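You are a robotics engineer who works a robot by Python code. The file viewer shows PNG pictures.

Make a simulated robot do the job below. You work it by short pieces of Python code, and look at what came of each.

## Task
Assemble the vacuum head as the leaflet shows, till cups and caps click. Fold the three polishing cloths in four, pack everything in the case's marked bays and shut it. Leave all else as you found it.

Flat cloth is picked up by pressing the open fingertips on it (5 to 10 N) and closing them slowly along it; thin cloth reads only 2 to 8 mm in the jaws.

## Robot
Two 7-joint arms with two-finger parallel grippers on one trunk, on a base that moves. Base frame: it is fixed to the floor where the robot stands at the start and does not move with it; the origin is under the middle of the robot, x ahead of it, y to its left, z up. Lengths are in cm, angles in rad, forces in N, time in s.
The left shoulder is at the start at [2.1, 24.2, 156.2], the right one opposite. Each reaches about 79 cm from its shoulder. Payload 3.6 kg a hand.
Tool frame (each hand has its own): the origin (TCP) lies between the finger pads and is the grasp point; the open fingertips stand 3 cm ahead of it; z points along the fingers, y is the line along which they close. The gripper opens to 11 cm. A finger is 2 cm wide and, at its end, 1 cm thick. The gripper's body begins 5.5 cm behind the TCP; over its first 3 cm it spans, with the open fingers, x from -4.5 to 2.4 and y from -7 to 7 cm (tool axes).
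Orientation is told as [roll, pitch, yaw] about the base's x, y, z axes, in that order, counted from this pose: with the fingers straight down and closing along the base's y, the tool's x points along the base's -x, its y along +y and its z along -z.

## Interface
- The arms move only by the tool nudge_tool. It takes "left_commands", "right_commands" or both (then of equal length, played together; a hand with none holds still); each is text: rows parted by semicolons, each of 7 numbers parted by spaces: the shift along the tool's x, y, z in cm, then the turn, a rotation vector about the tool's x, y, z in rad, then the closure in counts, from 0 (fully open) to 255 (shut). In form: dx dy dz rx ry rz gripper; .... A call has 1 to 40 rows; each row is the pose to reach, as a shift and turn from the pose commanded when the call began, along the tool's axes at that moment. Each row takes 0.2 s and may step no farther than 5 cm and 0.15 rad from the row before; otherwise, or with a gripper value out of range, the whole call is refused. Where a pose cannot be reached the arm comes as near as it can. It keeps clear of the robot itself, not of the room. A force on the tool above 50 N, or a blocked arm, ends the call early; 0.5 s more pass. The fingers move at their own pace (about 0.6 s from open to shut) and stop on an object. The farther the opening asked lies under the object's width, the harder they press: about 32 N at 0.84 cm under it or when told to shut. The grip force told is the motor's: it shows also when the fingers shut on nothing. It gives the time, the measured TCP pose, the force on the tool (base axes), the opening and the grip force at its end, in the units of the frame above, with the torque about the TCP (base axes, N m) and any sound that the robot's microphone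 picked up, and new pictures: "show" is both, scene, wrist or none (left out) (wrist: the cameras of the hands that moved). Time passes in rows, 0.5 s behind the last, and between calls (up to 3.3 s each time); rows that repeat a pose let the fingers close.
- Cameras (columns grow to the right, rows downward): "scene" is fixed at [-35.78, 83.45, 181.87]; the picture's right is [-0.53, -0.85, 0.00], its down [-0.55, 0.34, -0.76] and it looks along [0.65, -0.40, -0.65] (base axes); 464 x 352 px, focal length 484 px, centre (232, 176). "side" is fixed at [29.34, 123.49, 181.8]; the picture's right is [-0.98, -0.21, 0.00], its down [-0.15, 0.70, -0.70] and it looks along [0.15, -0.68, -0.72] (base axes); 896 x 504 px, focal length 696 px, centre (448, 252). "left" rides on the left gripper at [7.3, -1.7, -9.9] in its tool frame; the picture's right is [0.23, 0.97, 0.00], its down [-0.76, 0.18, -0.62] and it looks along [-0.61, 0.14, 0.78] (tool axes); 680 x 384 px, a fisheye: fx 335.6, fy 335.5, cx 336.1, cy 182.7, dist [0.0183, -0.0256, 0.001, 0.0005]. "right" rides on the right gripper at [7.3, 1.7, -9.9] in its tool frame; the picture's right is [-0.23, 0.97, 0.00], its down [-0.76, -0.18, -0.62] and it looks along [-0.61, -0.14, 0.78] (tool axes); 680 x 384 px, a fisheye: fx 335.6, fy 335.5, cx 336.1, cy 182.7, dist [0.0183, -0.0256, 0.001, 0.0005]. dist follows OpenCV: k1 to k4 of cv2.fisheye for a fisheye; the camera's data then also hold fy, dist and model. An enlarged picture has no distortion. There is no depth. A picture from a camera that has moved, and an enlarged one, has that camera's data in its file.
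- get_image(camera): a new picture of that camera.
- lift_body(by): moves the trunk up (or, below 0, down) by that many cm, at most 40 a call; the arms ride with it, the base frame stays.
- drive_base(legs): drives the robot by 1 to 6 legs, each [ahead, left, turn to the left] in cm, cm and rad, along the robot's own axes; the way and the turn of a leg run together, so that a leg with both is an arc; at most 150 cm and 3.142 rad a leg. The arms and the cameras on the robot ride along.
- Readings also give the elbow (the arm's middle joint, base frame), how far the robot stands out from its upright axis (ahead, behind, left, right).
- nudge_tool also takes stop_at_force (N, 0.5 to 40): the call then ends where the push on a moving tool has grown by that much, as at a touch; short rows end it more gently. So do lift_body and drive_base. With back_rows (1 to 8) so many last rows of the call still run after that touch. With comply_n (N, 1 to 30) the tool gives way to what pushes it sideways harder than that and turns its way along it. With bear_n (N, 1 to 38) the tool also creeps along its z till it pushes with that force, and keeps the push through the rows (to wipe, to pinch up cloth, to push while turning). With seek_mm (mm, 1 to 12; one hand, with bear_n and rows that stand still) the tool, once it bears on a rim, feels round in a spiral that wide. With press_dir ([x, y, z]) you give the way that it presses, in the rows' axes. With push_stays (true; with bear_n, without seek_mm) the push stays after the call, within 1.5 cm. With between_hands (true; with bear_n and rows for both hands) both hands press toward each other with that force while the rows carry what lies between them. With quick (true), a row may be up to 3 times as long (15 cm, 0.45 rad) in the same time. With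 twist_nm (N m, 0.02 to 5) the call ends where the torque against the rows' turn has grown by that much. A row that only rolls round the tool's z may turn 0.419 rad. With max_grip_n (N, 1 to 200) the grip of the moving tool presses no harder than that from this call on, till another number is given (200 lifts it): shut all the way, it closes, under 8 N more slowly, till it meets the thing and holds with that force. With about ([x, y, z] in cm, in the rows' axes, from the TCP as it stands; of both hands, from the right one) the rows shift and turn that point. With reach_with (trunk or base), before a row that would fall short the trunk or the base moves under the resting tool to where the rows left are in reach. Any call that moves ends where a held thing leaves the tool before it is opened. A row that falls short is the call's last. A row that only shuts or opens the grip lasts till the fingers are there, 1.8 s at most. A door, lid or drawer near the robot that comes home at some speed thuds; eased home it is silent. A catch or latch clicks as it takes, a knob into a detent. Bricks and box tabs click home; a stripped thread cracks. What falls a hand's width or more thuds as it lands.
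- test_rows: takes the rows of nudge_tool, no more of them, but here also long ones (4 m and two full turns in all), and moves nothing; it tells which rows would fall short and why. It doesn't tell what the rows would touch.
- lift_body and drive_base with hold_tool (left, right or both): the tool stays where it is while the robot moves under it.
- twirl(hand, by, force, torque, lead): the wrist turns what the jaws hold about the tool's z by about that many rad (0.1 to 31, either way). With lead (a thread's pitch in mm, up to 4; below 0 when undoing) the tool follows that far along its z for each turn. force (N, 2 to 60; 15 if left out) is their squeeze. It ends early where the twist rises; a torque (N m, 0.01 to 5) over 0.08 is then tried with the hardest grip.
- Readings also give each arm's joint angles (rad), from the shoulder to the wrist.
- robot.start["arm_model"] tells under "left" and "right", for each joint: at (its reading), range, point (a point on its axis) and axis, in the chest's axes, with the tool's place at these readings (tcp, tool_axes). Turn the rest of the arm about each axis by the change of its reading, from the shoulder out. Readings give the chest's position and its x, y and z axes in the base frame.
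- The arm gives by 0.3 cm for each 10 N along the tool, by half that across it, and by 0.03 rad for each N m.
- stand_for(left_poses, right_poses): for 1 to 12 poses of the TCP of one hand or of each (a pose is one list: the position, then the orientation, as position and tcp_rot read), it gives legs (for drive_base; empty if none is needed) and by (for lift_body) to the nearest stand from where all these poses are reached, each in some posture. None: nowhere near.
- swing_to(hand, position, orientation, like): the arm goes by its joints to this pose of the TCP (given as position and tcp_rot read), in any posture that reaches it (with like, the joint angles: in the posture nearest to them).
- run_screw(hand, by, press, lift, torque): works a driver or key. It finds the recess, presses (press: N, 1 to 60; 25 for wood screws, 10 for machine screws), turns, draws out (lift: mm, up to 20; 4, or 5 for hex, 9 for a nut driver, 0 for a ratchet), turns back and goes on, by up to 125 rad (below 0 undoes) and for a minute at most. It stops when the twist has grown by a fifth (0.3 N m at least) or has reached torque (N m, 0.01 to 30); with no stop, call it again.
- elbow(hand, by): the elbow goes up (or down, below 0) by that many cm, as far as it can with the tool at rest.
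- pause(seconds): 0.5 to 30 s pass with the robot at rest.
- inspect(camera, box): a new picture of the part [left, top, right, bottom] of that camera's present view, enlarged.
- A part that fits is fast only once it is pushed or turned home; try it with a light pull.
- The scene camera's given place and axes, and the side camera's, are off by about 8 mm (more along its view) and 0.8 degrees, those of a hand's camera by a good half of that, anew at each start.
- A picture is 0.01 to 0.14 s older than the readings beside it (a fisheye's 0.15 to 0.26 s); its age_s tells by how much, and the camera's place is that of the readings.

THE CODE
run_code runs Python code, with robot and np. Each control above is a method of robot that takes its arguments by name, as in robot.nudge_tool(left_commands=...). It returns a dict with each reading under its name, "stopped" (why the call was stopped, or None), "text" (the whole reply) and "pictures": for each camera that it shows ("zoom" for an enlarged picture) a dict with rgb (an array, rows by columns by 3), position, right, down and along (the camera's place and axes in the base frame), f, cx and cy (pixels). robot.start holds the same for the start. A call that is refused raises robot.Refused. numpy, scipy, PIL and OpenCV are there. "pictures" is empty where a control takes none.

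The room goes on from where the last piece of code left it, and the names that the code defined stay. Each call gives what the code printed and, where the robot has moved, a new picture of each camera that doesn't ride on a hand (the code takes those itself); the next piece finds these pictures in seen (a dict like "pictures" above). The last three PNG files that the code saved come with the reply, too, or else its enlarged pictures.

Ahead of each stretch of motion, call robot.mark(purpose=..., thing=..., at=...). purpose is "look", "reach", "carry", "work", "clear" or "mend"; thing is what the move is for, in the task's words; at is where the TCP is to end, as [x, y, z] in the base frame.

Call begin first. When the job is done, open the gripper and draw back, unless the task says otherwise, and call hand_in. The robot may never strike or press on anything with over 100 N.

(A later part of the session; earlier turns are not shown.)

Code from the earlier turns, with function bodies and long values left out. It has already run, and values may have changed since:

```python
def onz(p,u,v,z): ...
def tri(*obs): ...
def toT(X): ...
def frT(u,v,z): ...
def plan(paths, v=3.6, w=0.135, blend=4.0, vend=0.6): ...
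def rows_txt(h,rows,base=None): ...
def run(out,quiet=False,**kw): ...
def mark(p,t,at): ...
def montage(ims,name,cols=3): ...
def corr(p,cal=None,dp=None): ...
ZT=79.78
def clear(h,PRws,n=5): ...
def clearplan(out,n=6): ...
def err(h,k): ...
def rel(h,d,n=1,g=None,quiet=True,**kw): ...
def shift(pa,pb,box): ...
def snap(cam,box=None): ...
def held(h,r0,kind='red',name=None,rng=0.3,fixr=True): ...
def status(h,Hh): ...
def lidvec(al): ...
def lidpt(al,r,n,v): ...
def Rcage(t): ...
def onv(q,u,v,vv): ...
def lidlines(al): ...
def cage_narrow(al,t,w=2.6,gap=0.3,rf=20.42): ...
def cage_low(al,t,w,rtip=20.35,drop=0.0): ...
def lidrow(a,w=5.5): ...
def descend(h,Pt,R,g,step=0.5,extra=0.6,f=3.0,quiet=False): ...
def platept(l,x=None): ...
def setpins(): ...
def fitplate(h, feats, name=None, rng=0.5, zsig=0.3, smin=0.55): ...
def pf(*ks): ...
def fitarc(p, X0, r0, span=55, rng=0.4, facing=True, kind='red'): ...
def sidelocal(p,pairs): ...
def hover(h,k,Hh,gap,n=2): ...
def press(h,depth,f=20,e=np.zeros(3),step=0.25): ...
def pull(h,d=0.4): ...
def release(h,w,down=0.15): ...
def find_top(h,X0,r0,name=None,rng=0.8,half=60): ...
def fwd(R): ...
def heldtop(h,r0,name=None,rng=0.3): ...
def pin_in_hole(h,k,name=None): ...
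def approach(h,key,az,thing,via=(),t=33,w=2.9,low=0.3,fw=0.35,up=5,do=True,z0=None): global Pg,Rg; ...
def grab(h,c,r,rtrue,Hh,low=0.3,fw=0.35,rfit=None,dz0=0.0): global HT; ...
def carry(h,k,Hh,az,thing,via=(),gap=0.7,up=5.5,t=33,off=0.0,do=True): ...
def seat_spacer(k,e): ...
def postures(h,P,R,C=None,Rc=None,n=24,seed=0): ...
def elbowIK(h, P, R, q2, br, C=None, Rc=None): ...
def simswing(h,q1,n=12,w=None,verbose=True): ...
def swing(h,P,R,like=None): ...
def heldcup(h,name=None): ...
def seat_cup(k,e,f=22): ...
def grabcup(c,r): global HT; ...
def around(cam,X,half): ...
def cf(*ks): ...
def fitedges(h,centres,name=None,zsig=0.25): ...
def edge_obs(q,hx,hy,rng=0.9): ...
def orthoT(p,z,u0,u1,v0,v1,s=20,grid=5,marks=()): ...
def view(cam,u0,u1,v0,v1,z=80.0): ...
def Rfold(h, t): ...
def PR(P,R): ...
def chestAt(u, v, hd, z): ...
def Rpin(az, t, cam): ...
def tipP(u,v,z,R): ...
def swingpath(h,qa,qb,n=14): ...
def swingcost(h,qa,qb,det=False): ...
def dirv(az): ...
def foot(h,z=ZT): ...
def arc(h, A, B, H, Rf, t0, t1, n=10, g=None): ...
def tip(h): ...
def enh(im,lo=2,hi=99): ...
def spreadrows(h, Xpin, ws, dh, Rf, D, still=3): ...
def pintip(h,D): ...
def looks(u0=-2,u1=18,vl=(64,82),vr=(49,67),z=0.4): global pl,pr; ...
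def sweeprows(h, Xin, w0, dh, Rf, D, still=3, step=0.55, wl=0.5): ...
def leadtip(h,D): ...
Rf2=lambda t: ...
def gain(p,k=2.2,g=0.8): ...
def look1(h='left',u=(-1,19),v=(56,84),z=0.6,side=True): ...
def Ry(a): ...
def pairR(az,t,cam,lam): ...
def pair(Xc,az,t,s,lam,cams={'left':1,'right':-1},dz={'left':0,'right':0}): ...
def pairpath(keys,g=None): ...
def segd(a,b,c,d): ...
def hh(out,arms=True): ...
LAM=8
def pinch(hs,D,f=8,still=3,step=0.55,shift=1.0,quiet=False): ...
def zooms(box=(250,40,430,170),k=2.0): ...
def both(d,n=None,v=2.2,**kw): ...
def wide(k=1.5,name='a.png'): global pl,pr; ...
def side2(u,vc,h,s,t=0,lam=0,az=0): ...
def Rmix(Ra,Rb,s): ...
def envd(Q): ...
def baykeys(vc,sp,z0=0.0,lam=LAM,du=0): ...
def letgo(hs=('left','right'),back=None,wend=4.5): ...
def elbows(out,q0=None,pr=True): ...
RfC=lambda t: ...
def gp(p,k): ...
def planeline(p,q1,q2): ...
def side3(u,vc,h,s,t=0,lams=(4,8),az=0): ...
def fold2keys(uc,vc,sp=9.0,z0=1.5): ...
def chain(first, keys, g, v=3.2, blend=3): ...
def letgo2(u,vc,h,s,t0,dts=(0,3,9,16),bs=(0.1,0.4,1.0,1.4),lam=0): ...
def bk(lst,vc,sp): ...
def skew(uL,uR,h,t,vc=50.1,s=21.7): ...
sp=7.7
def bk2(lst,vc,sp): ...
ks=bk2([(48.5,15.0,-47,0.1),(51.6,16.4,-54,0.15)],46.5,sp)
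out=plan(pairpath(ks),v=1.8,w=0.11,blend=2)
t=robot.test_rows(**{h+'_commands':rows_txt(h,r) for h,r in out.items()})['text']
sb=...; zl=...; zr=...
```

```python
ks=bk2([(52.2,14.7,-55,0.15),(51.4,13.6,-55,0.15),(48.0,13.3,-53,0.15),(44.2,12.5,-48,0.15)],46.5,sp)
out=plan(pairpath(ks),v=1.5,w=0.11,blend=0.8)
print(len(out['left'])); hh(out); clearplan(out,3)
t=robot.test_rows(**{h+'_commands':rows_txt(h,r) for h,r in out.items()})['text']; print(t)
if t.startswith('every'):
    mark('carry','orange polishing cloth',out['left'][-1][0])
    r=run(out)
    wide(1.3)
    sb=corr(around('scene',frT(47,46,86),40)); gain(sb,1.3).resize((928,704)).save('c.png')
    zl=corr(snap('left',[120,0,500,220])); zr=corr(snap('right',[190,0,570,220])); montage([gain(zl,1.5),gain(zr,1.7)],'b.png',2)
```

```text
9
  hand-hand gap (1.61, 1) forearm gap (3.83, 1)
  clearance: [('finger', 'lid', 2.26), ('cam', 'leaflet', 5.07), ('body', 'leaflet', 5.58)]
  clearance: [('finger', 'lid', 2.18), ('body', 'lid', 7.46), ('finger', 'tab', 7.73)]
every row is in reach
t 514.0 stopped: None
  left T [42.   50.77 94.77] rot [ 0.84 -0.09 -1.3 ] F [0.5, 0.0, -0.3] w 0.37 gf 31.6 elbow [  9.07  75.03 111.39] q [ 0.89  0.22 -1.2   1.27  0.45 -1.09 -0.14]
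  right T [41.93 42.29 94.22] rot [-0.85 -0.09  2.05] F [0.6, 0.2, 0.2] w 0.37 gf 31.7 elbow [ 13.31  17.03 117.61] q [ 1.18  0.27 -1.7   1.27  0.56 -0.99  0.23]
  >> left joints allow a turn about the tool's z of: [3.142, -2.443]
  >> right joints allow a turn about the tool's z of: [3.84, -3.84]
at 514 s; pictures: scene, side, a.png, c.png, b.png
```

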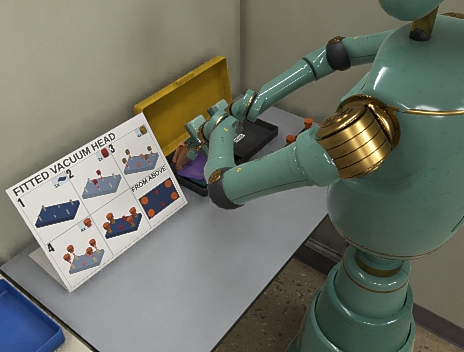

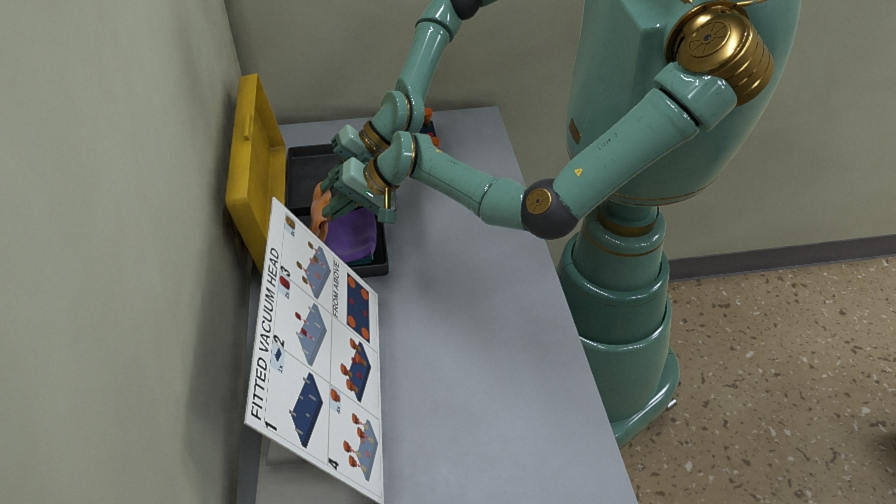

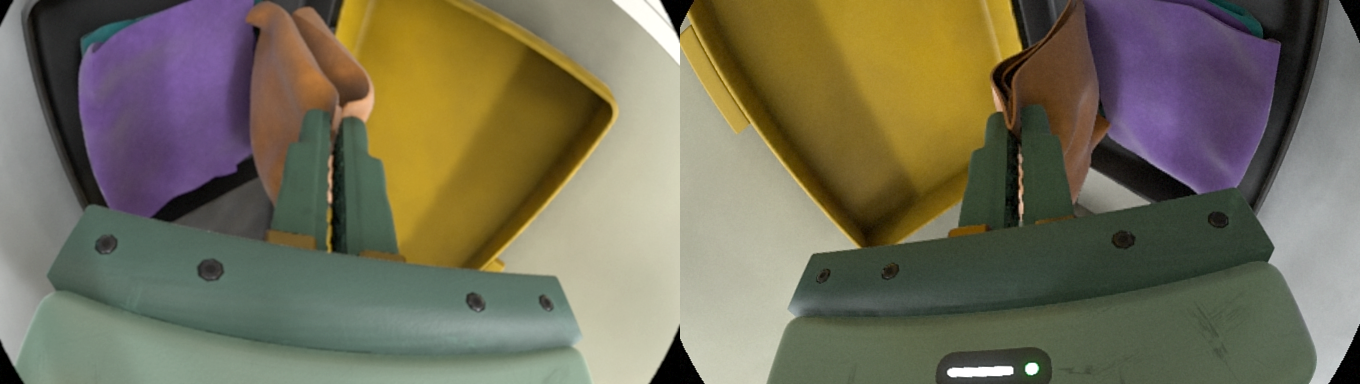

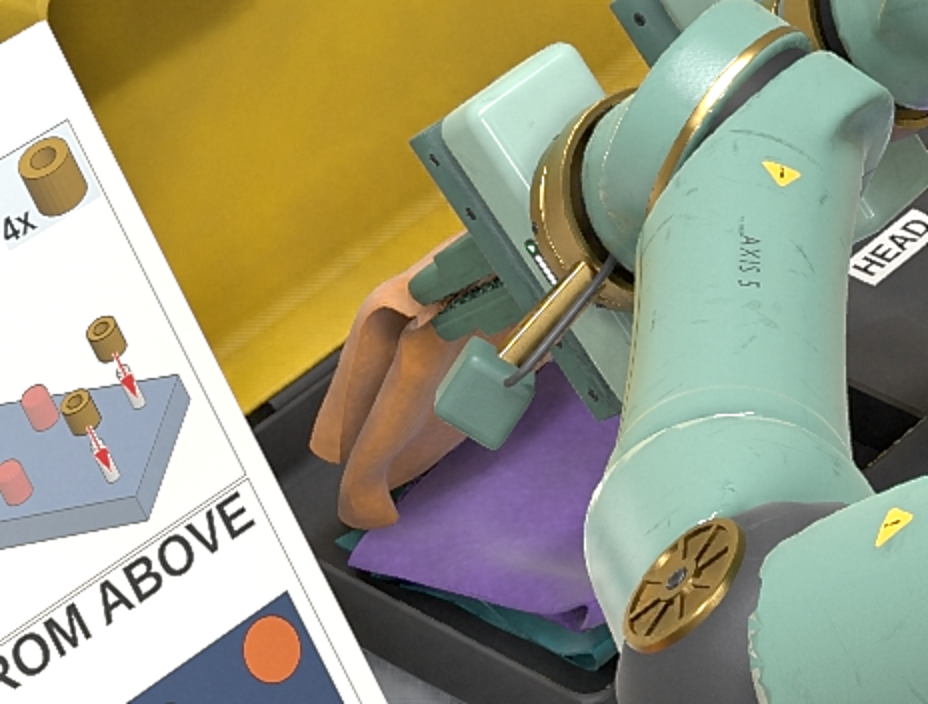

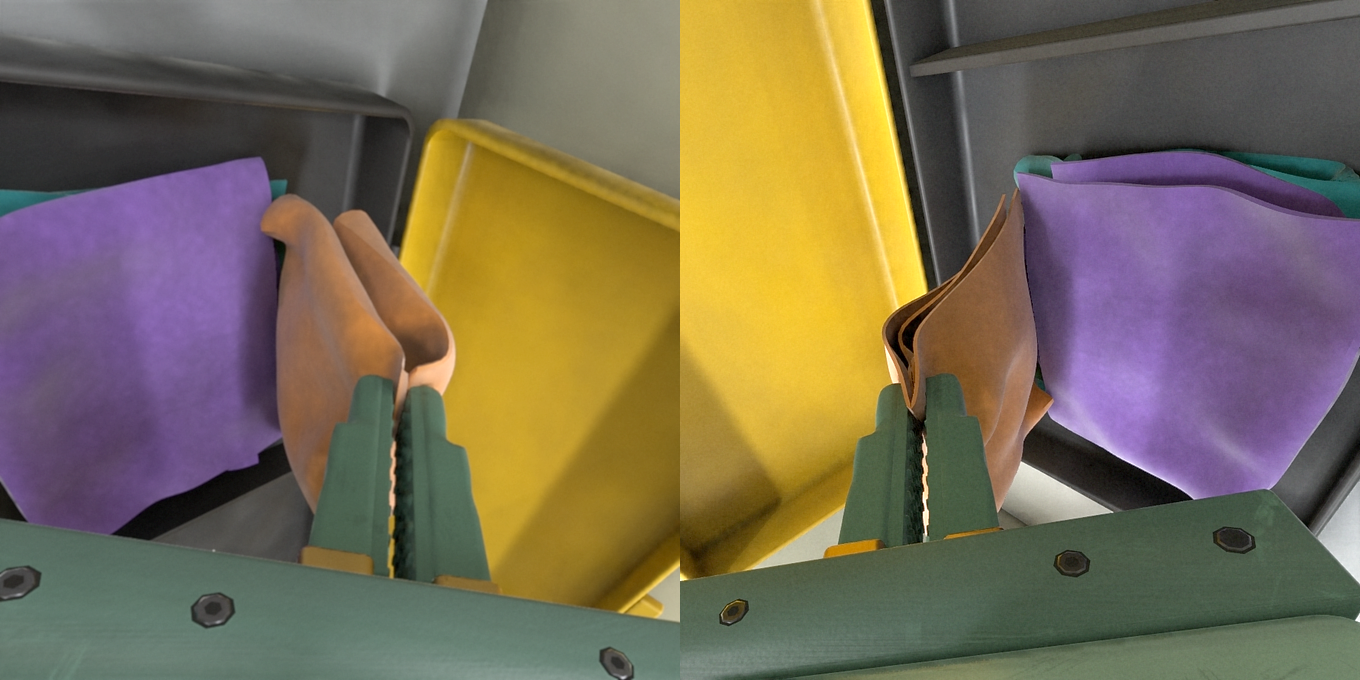

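```python
ks=bk2([(41.2,12.1,-45,0.3)],46.5,sp)
out=plan(pairpath(ks),v=1.3,w=0.11,blend=0.8)
mark('carry','orange polishing cloth',out['left'][-1][0])
r=run(out)
wide(1.3)
sb=corr(around('scene',frT(47,46,86),40)); gain(sb,1.3).resize((928,704)).save('c.png')
zl=corr(snap('left',[120,0,500,220])); zr=corr(snap('right',[190,0,570,220])); montage([gain(zl,1.5),gain(zr,1.7)],'b.png',2)
```

```text
t 515.2 stopped: None
  left T [39.06 50.79 94.73] rot [ 0.79 -0.1  -1.3 ] F [0.3, -0.1, -0.8] w 0.37 gf 31.5 elbow [  8.12  76.37 110.59] q [ 0.85  0.26 -1.19  1.4   0.52 -1.21 -0.12]
  right T [39.14 42.31 93.77] rot [-0.79 -0.1   2.04] F [0.4, -0.1, 0.2] w 0.37 gf 32.6 elbow [ 12.87  15.92 117.39] q [ 1.16  0.31 -1.69  1.38  0.63 -1.09  0.25]
  >> left joints allow a turn about the tool's z of: [3.142, -2.443]
  >> right joints allow a turn about the tool's z of: [3.84, -3.84]
at 516 s; pictures: scene, side, a.png, c.png, b.png
```

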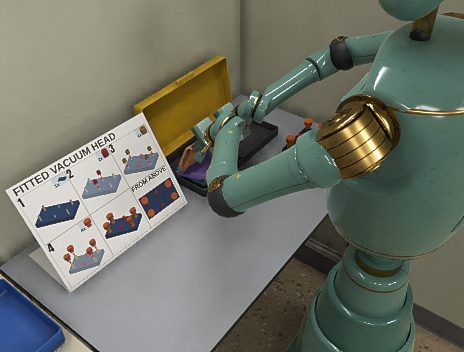

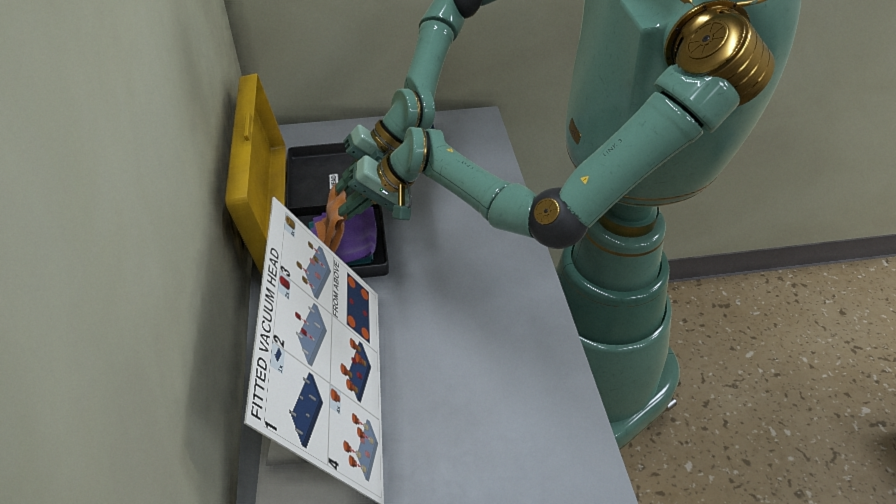

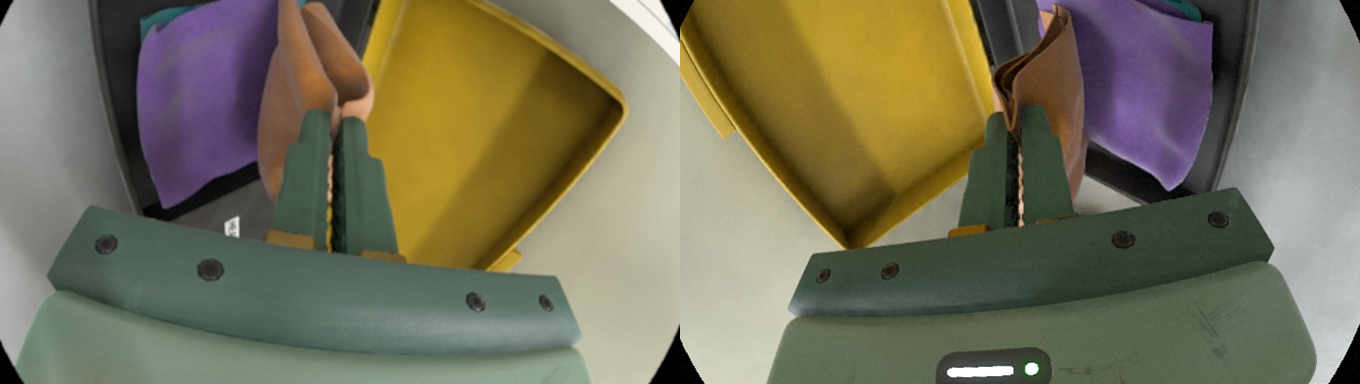

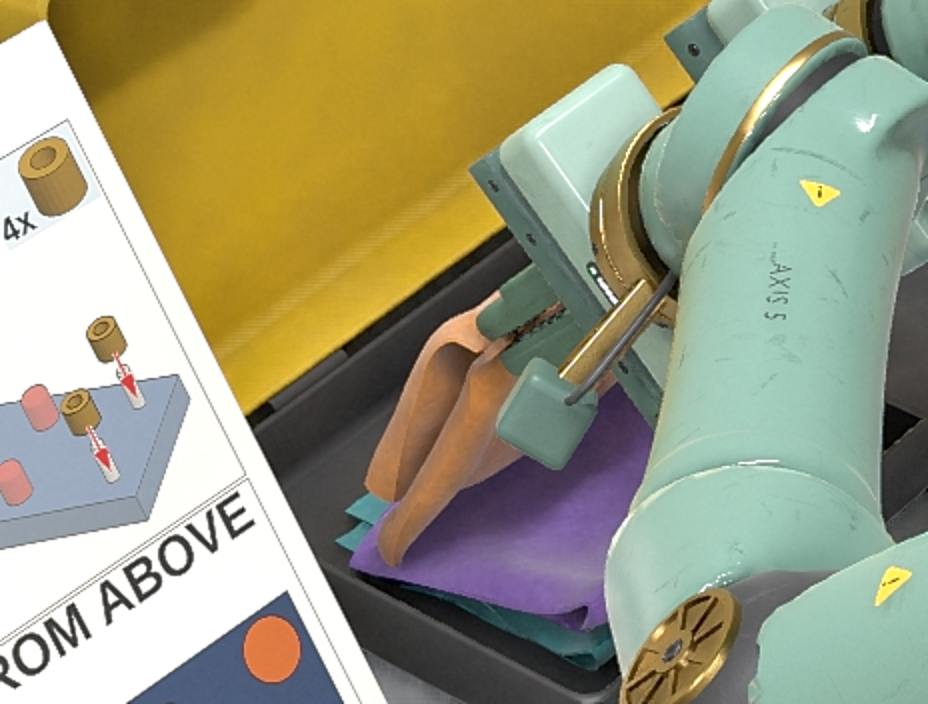

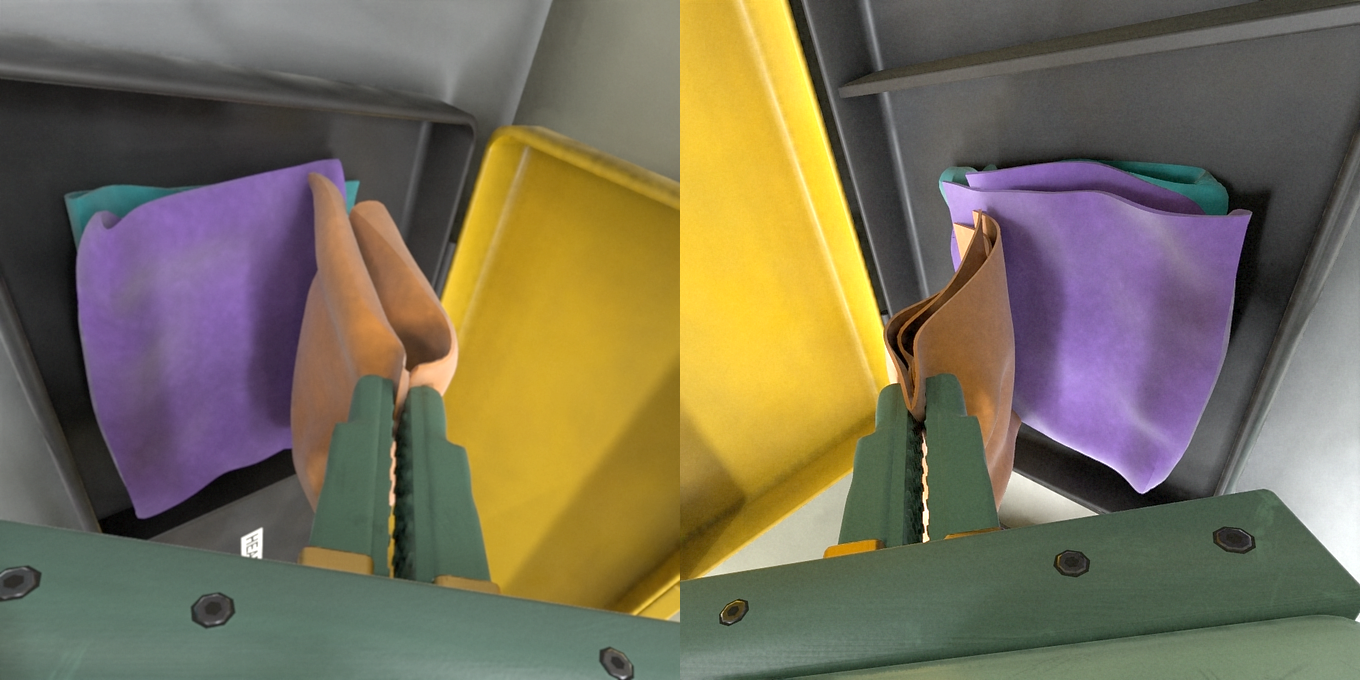

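```python
X,e=tri((sb,390/2,564/2),(zl,312,175)); print('foot L',(toT(X)-[0,0,ZT]).round(1),e)
X,e=tri((sb,378/2,495/2),(zl,368,203)); print('far L',(toT(X)-[0,0,ZT]).round(1),e)
for h_ in(2.6,3.2): print(h_,'R outer',toT(onz(zr,293,210,ZT+h_)).round(1),'R inner',toT(onz(zr,274,223,ZT+h_)).round(1),'purple FR',toT(onz(zr,262,181,ZT+h_)).round(1))
for nm,obs in(('purple NR',[(zl,140,517),(zr,570,211)]),('purple NL',[(zl,100,213),(zr,462,490)]),('purple FL',[(zl,340,160),(sb,350/2,564/2)])):
    X,e=tri(*obs); print(nm,(toT(X)-[0,0,ZT]).round(1),e)
sa=corr(around('side',frT(42,46,86),55)); gain(sa,1.3).save('a.png')
```

```text
foot L [45.1 53.3  2.3] [0.22, 0.22]
far L [44.8 53.7  6. ] [0.24, 0.24]
2.6 R outer [46.  40.4 82.4] R inner [47.2 40.9 82.4] purple FR [47.5 39.2 82.4]
3.2 R outer [45.5 40.1 83. ] R inner [46.7 40.7 83. ] purple FR [47. 39. 83.]
purple NR [35.3 39.5  4. ] [0.22, 0.22]
purple NL [36.8 52.7  3.4] [0.1, 0.1]
purple FL [46.7 53.7  1.9] [0.28, 0.28]
at 516 s; pictures: a.png
```

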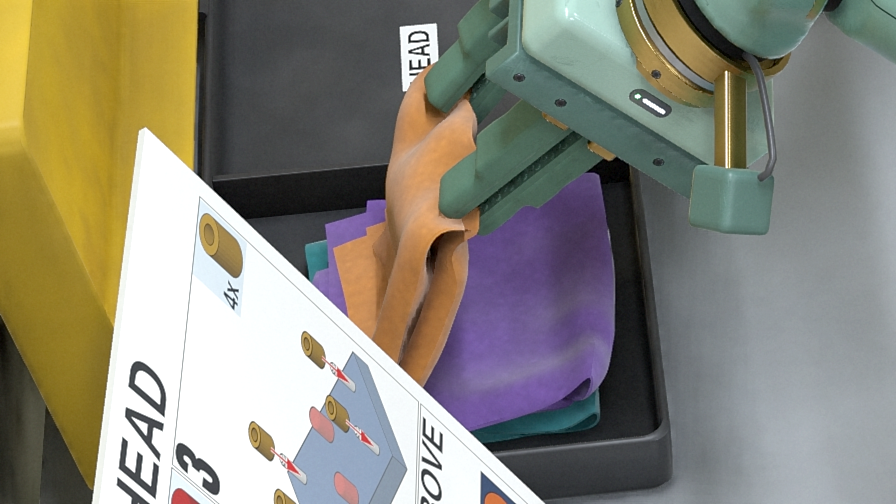

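```python
def bk3(lst,vc,sp): return [pair(frT(u,vc,ZT+h),az,t,sp,LAM,dz={'left':0.4+d,'right':0.1-d}) for u,h,t,d,az in lst]
ks=bk3([(43.4,14.2,-47,0.2,0),(47,15.4,-50,0.1,-4),(52.1,15.2,-53,0.1,-10)],46.2,sp)
out=plan(pairpath(ks),v=1.8,w=0.11,blend=2)
ks2=bk3([(52.1,11.9,-53,0.1,-10),(48.6,11.6,-51,0.1,-8),(45.6,10.7,-47,0.1,-5)],46.2,sp)
o2=chain(out,pairpath(ks2),None,v=1.5,blend=0.8)
print(len(out['left'])); elbows(o2); hh(o2); clearplan(o2,4)
t=robot.test_rows(**{h+'_commands':rows_txt(h,r) for h,r in o2.items()})['text']; print(t)
if t.startswith('every'):
    mark('mend','orange polishing cloth',out['left'][-1][0])
    r=run(out)
    sb=corr(around('scene',frT(50,46,88),40)); gain(sb,1.3).resize((928,704)).save('c.png')
    zl=corr(snap('left',[120,0,500,220])); zr=corr(snap('right',[190,0,570,220])); montage([gain(zl,1.5),gain(zr,1.7)],'b.png',2)
```

```text
9
  left elbow v min 69.6 max 76.1 z min 110.9 end [  9.92  74.   112.13] [ 0.93  0.19 -1.22  1.1   0.51 -0.89 -0.34] err 0.00
  right elbow v min 15.9 max 25.5 z min 116.7 end [ 13.2   19.38 116.72] [ 1.14  0.2  -1.68  1.13  0.57 -1.    0.25] err 0.00
  hand-hand gap (1.59, 6) forearm gap (3.81, 0)
  clearance: [('finger', 'lid', 1.11), ('cam', 'leaflet', 1.59), ('body', 'leaflet', 4.38), ('wrist', 'leaflet', 5.24)]
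  clearance: [('finger', 'lid', 2.6), ('body', 'lid', 7.86), ('finger', 'case', 8.02), ('finger', 'tab', 8.42)]
every row is in reach
t 517.7 stopped: None
  left T [50.59 50.83 97.28] rot [ 0.93 -0.09 -1.49] F [0.0, -0.1, -0.4] w 0.37 gf 31.6 elbow [ 12.89  71.52 116.21] q [ 1.1   0.11 -1.28  0.81  0.65 -0.6  -0.64]
  right T [49.01 42.41 96.77] rot [-0.93 -0.08  1.88] F [0.3, 0.1, 0.2] w 0.37 gf 32.3 elbow [ 14.35  23.61 118.6 ] q [ 1.22  0.06 -1.66  0.87  0.56 -0.95  0.23]
  >> left joints allow a turn about the tool's z of: [3.665, -2.793]
  >> right joints allow a turn about the tool's z of: [3.665, -3.665]
at 518 s; pictures: scene, side, c.png, b.png
```

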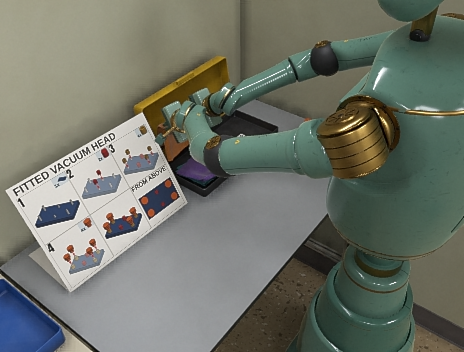

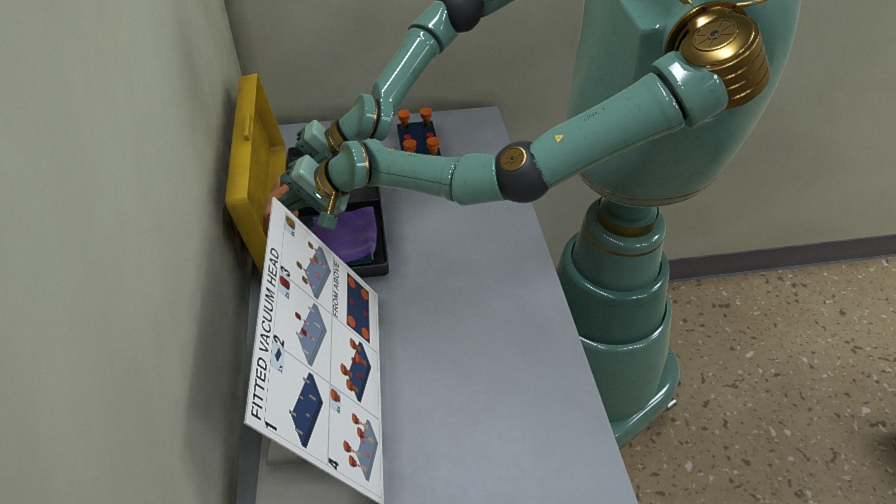

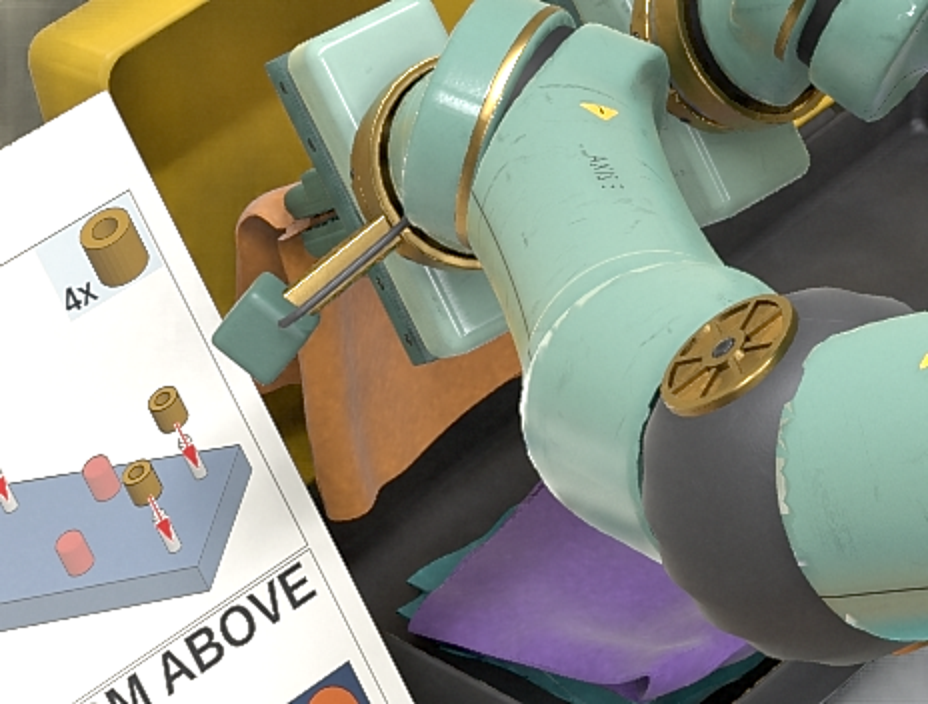

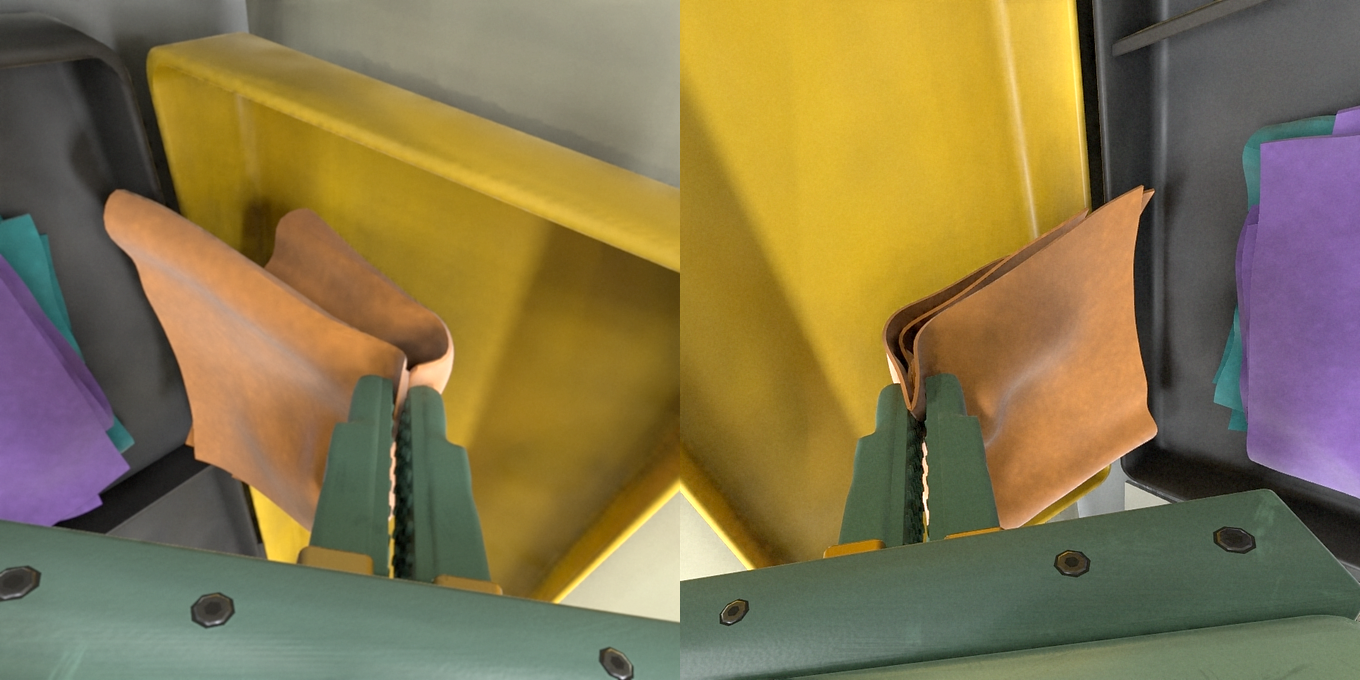

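```python
for nm,obs in(('nearL',[(sb,348/2,517/2),(zl,112,195),(zr,474,432)]),('nearR outer',[(zr,463,186),(zl,195,458)]),('nearR inner',[(zr,475,190),(zl,185,442)]),('farR',[(zr,407,210),(zl,232,475)])):
    X,e=tri(*obs); print(nm,(toT(X)-[0,0,ZT]).round(1),e)
mid=[tri((zr,455,290),(zl,165,330))]
print((toT(mid[0][0])-[0,0,ZT]).round(1),mid[0][1])
print(toT(tip('left'))-[0,0,ZT],toT(tip('right'))-[0,0,ZT])
for vc,az,t in((46.2,-10,-53),(45.7,-7,-53),(45.7,-7,-46),(45.5,-5,-50)):
    ks2=bk3([(51.8,11.9,t,0.1,az)],vc,sp); print(vc,az,t); clear('left',[(*ks2[0]['left'],0.4)],3)
```

```text
nearL [51.5 51.7  3.2] [0.31, 0.49, 0.36]
nearR outer [50.6 39.6  4.6] [0.17, 0.17]
nearR inner [50.7 40.   3.7] [0.18, 0.18]
farR [51.2 39.5  6.8] [0.18, 0.18]
[52.9 44.8  1.5] [0.08, 0.08]
[52.85 49.99 15.71] [51.41 42.41 15.2 ]
46.2 -10 -53
  clearance: [('finger', 'lid', 1.13), ('cam', 'leaflet', 1.55), ('body', 'leaflet', 4.35)]
45.7 -7 -53
  clearance: [('finger', 'lid', 1.37), ('cam', 'leaflet', 2.33), ('body', 'leaflet', 5.38)]
45.7 -7 -46
  clearance: [('finger', 'lid', 1.25), ('cam', 'leaflet', 1.98), ('body', 'lid', 5.05)]
45.5 -5 -50
  clearance: [('finger', 'lid', 1.48), ('cam', 'leaflet', 2.71), ('body', 'leaflet', 5.89)]
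at 518 s; pictures: none, as the robot has not moved
```

```python
ks=bk3([(51.6,12.3,-52,0.1,-6),(48.4,12.0,-50,0.1,-5),(45.2,10.9,-46,0.1,-3)],45.8,sp)
out=plan(pairpath(ks),v=1.4,w=0.11,blend=0.8)
print(len(out['left'])); hh(out); clearplan(out,3)
mark('carry','orange polishing cloth',out['left'][-1][0])
r=run(out)
sb=corr(around('scene',frT(47,46,86),40)); gain(sb,1.3).resize((928,704)).save('c.png')
zl=corr(snap('left',[120,0,500,220])); zr=corr(snap('right',[190,0,570,220])); montage([gain(zl,1.5),gain(zr,1.7)],'b.png',2)
```

```text
9
  hand-hand gap (1.6, 2) forearm gap (3.82, 2)
  clearance: [('finger', 'lid', 1.41), ('cam', 'leaflet', 2.59), ('body', 'leaflet', 4.91)]
  clearance: [('finger', 'lid', 2.81), ('finger', 'case', 7.96), ('body', 'lid', 8.0)]
t 520.5 stopped: None
  left T [43.27 50.21 93.25] rot [ 0.81 -0.1  -1.35] F [0.5, -0.1, -0.5] w 0.37 gf 32.1 elbow [  9.76  73.69 111.9 ] q [ 0.92  0.18 -1.22  1.13  0.5  -0.97 -0.27]
  right T [42.91 41.65 92.74] rot [-0.81 -0.1   1.99] F [0.5, 0.3, 0.4] w 0.37 gf 31.8 elbow [ 13.37  18.31 117.3 ] q [ 1.17  0.23 -1.7   1.17  0.6  -0.97  0.22]
  >> left joints allow a turn about the tool's z of: [3.665, -2.618]
  >> right joints allow a turn about the tool's z of: [3.84, -3.84]
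at 521 s; pictures: scene, side, c.png, b.png
```

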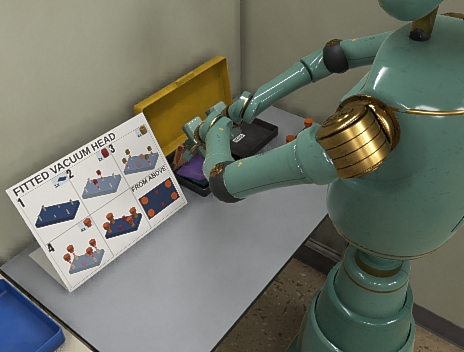

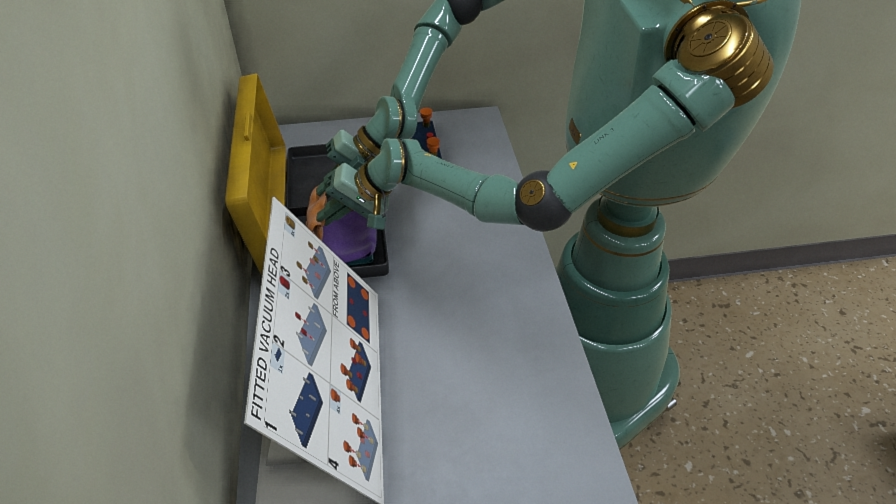

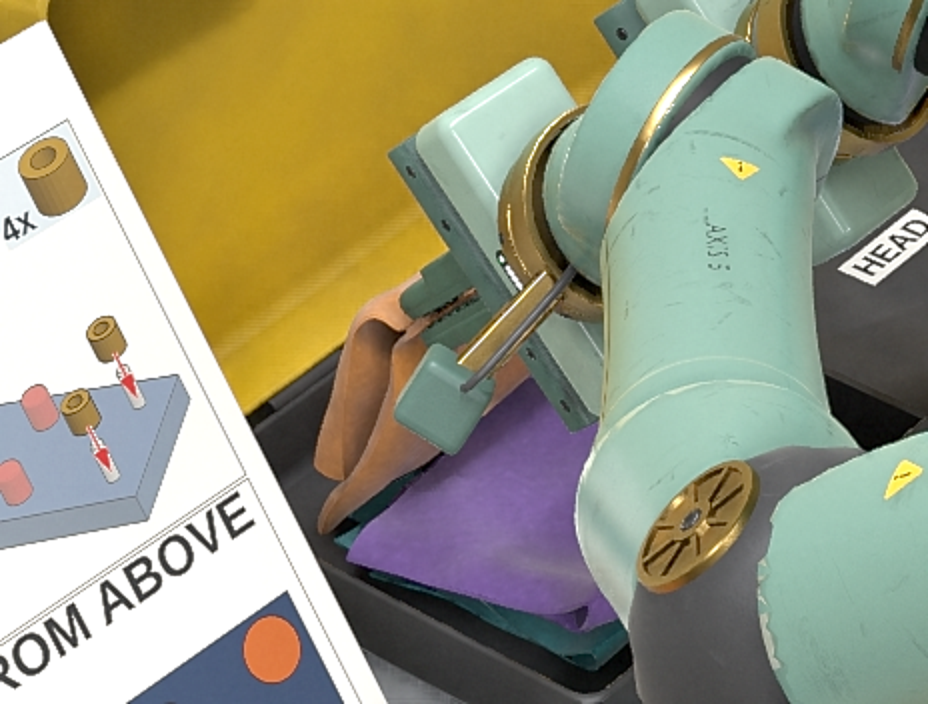

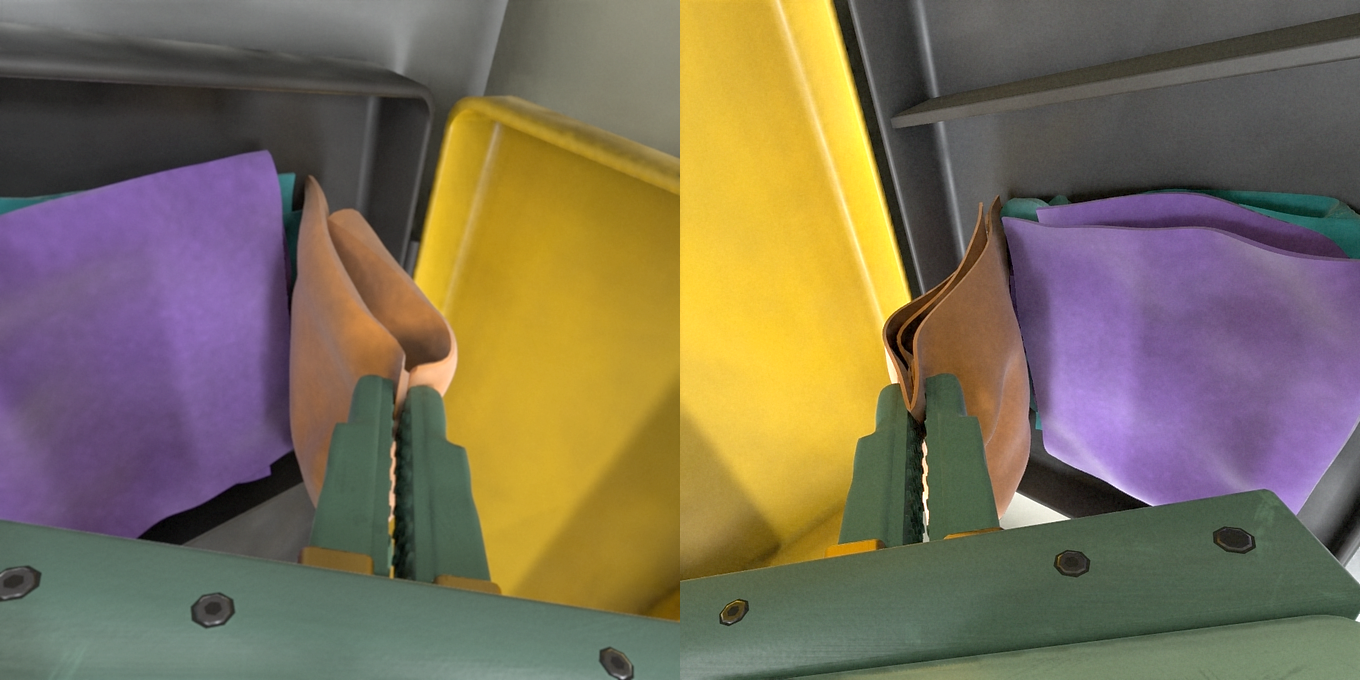

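```python
ks=bk3([(42.2,8.4,-40,0.05,-1),(39.7,5.5,-35,0,0)],46.2,sp)
out=plan(pairpath(ks),v=1.6,w=0.11,blend=0.8)
mark('carry','orange polishing cloth',out['left'][-1][0])
r=run(out)
sa=corr(around('side',frT(44,46,84),50)); sb=corr(around('scene',frT(45,46,85),35))
montage([gain(sa,1.3),gain(sb,1.3).resize((664,504))],'c.png',2)
zl=corr(snap('left',[170,0,520,220])); zr=corr(snap('right',[170,0,520,220])); montage([gain(zl,1.3),gain(zr,1.5)],'b.png',2)
```

```text
t 522.5 stopped: None
  left T [37.89 50.43 88.1 ] rot [ 0.61 -0.12 -1.28] F [0.3, 0.2, -0.2] w 0.34 gf 31.5 elbow [  8.02  73.94 109.99] q [ 0.83  0.18 -1.21  1.18  0.64 -1.12 -0.24]
  right T [37.95 41.9  87.82] rot [-0.62 -0.12  2.02] F [0.5, 0.2, 0.2] w 0.37 gf 31.8 elbow [ 12.62  17.73 116.  ] q [ 1.12  0.25 -1.73  1.2   0.79 -0.95  0.1 ]
  >> left joints allow a turn about the tool's z of: [3.665, -2.618]
  >> right joints allow a turn about the tool's z of: [3.84, -3.665]
at 522 s; pictures: scene, side, c.png, b.png
```

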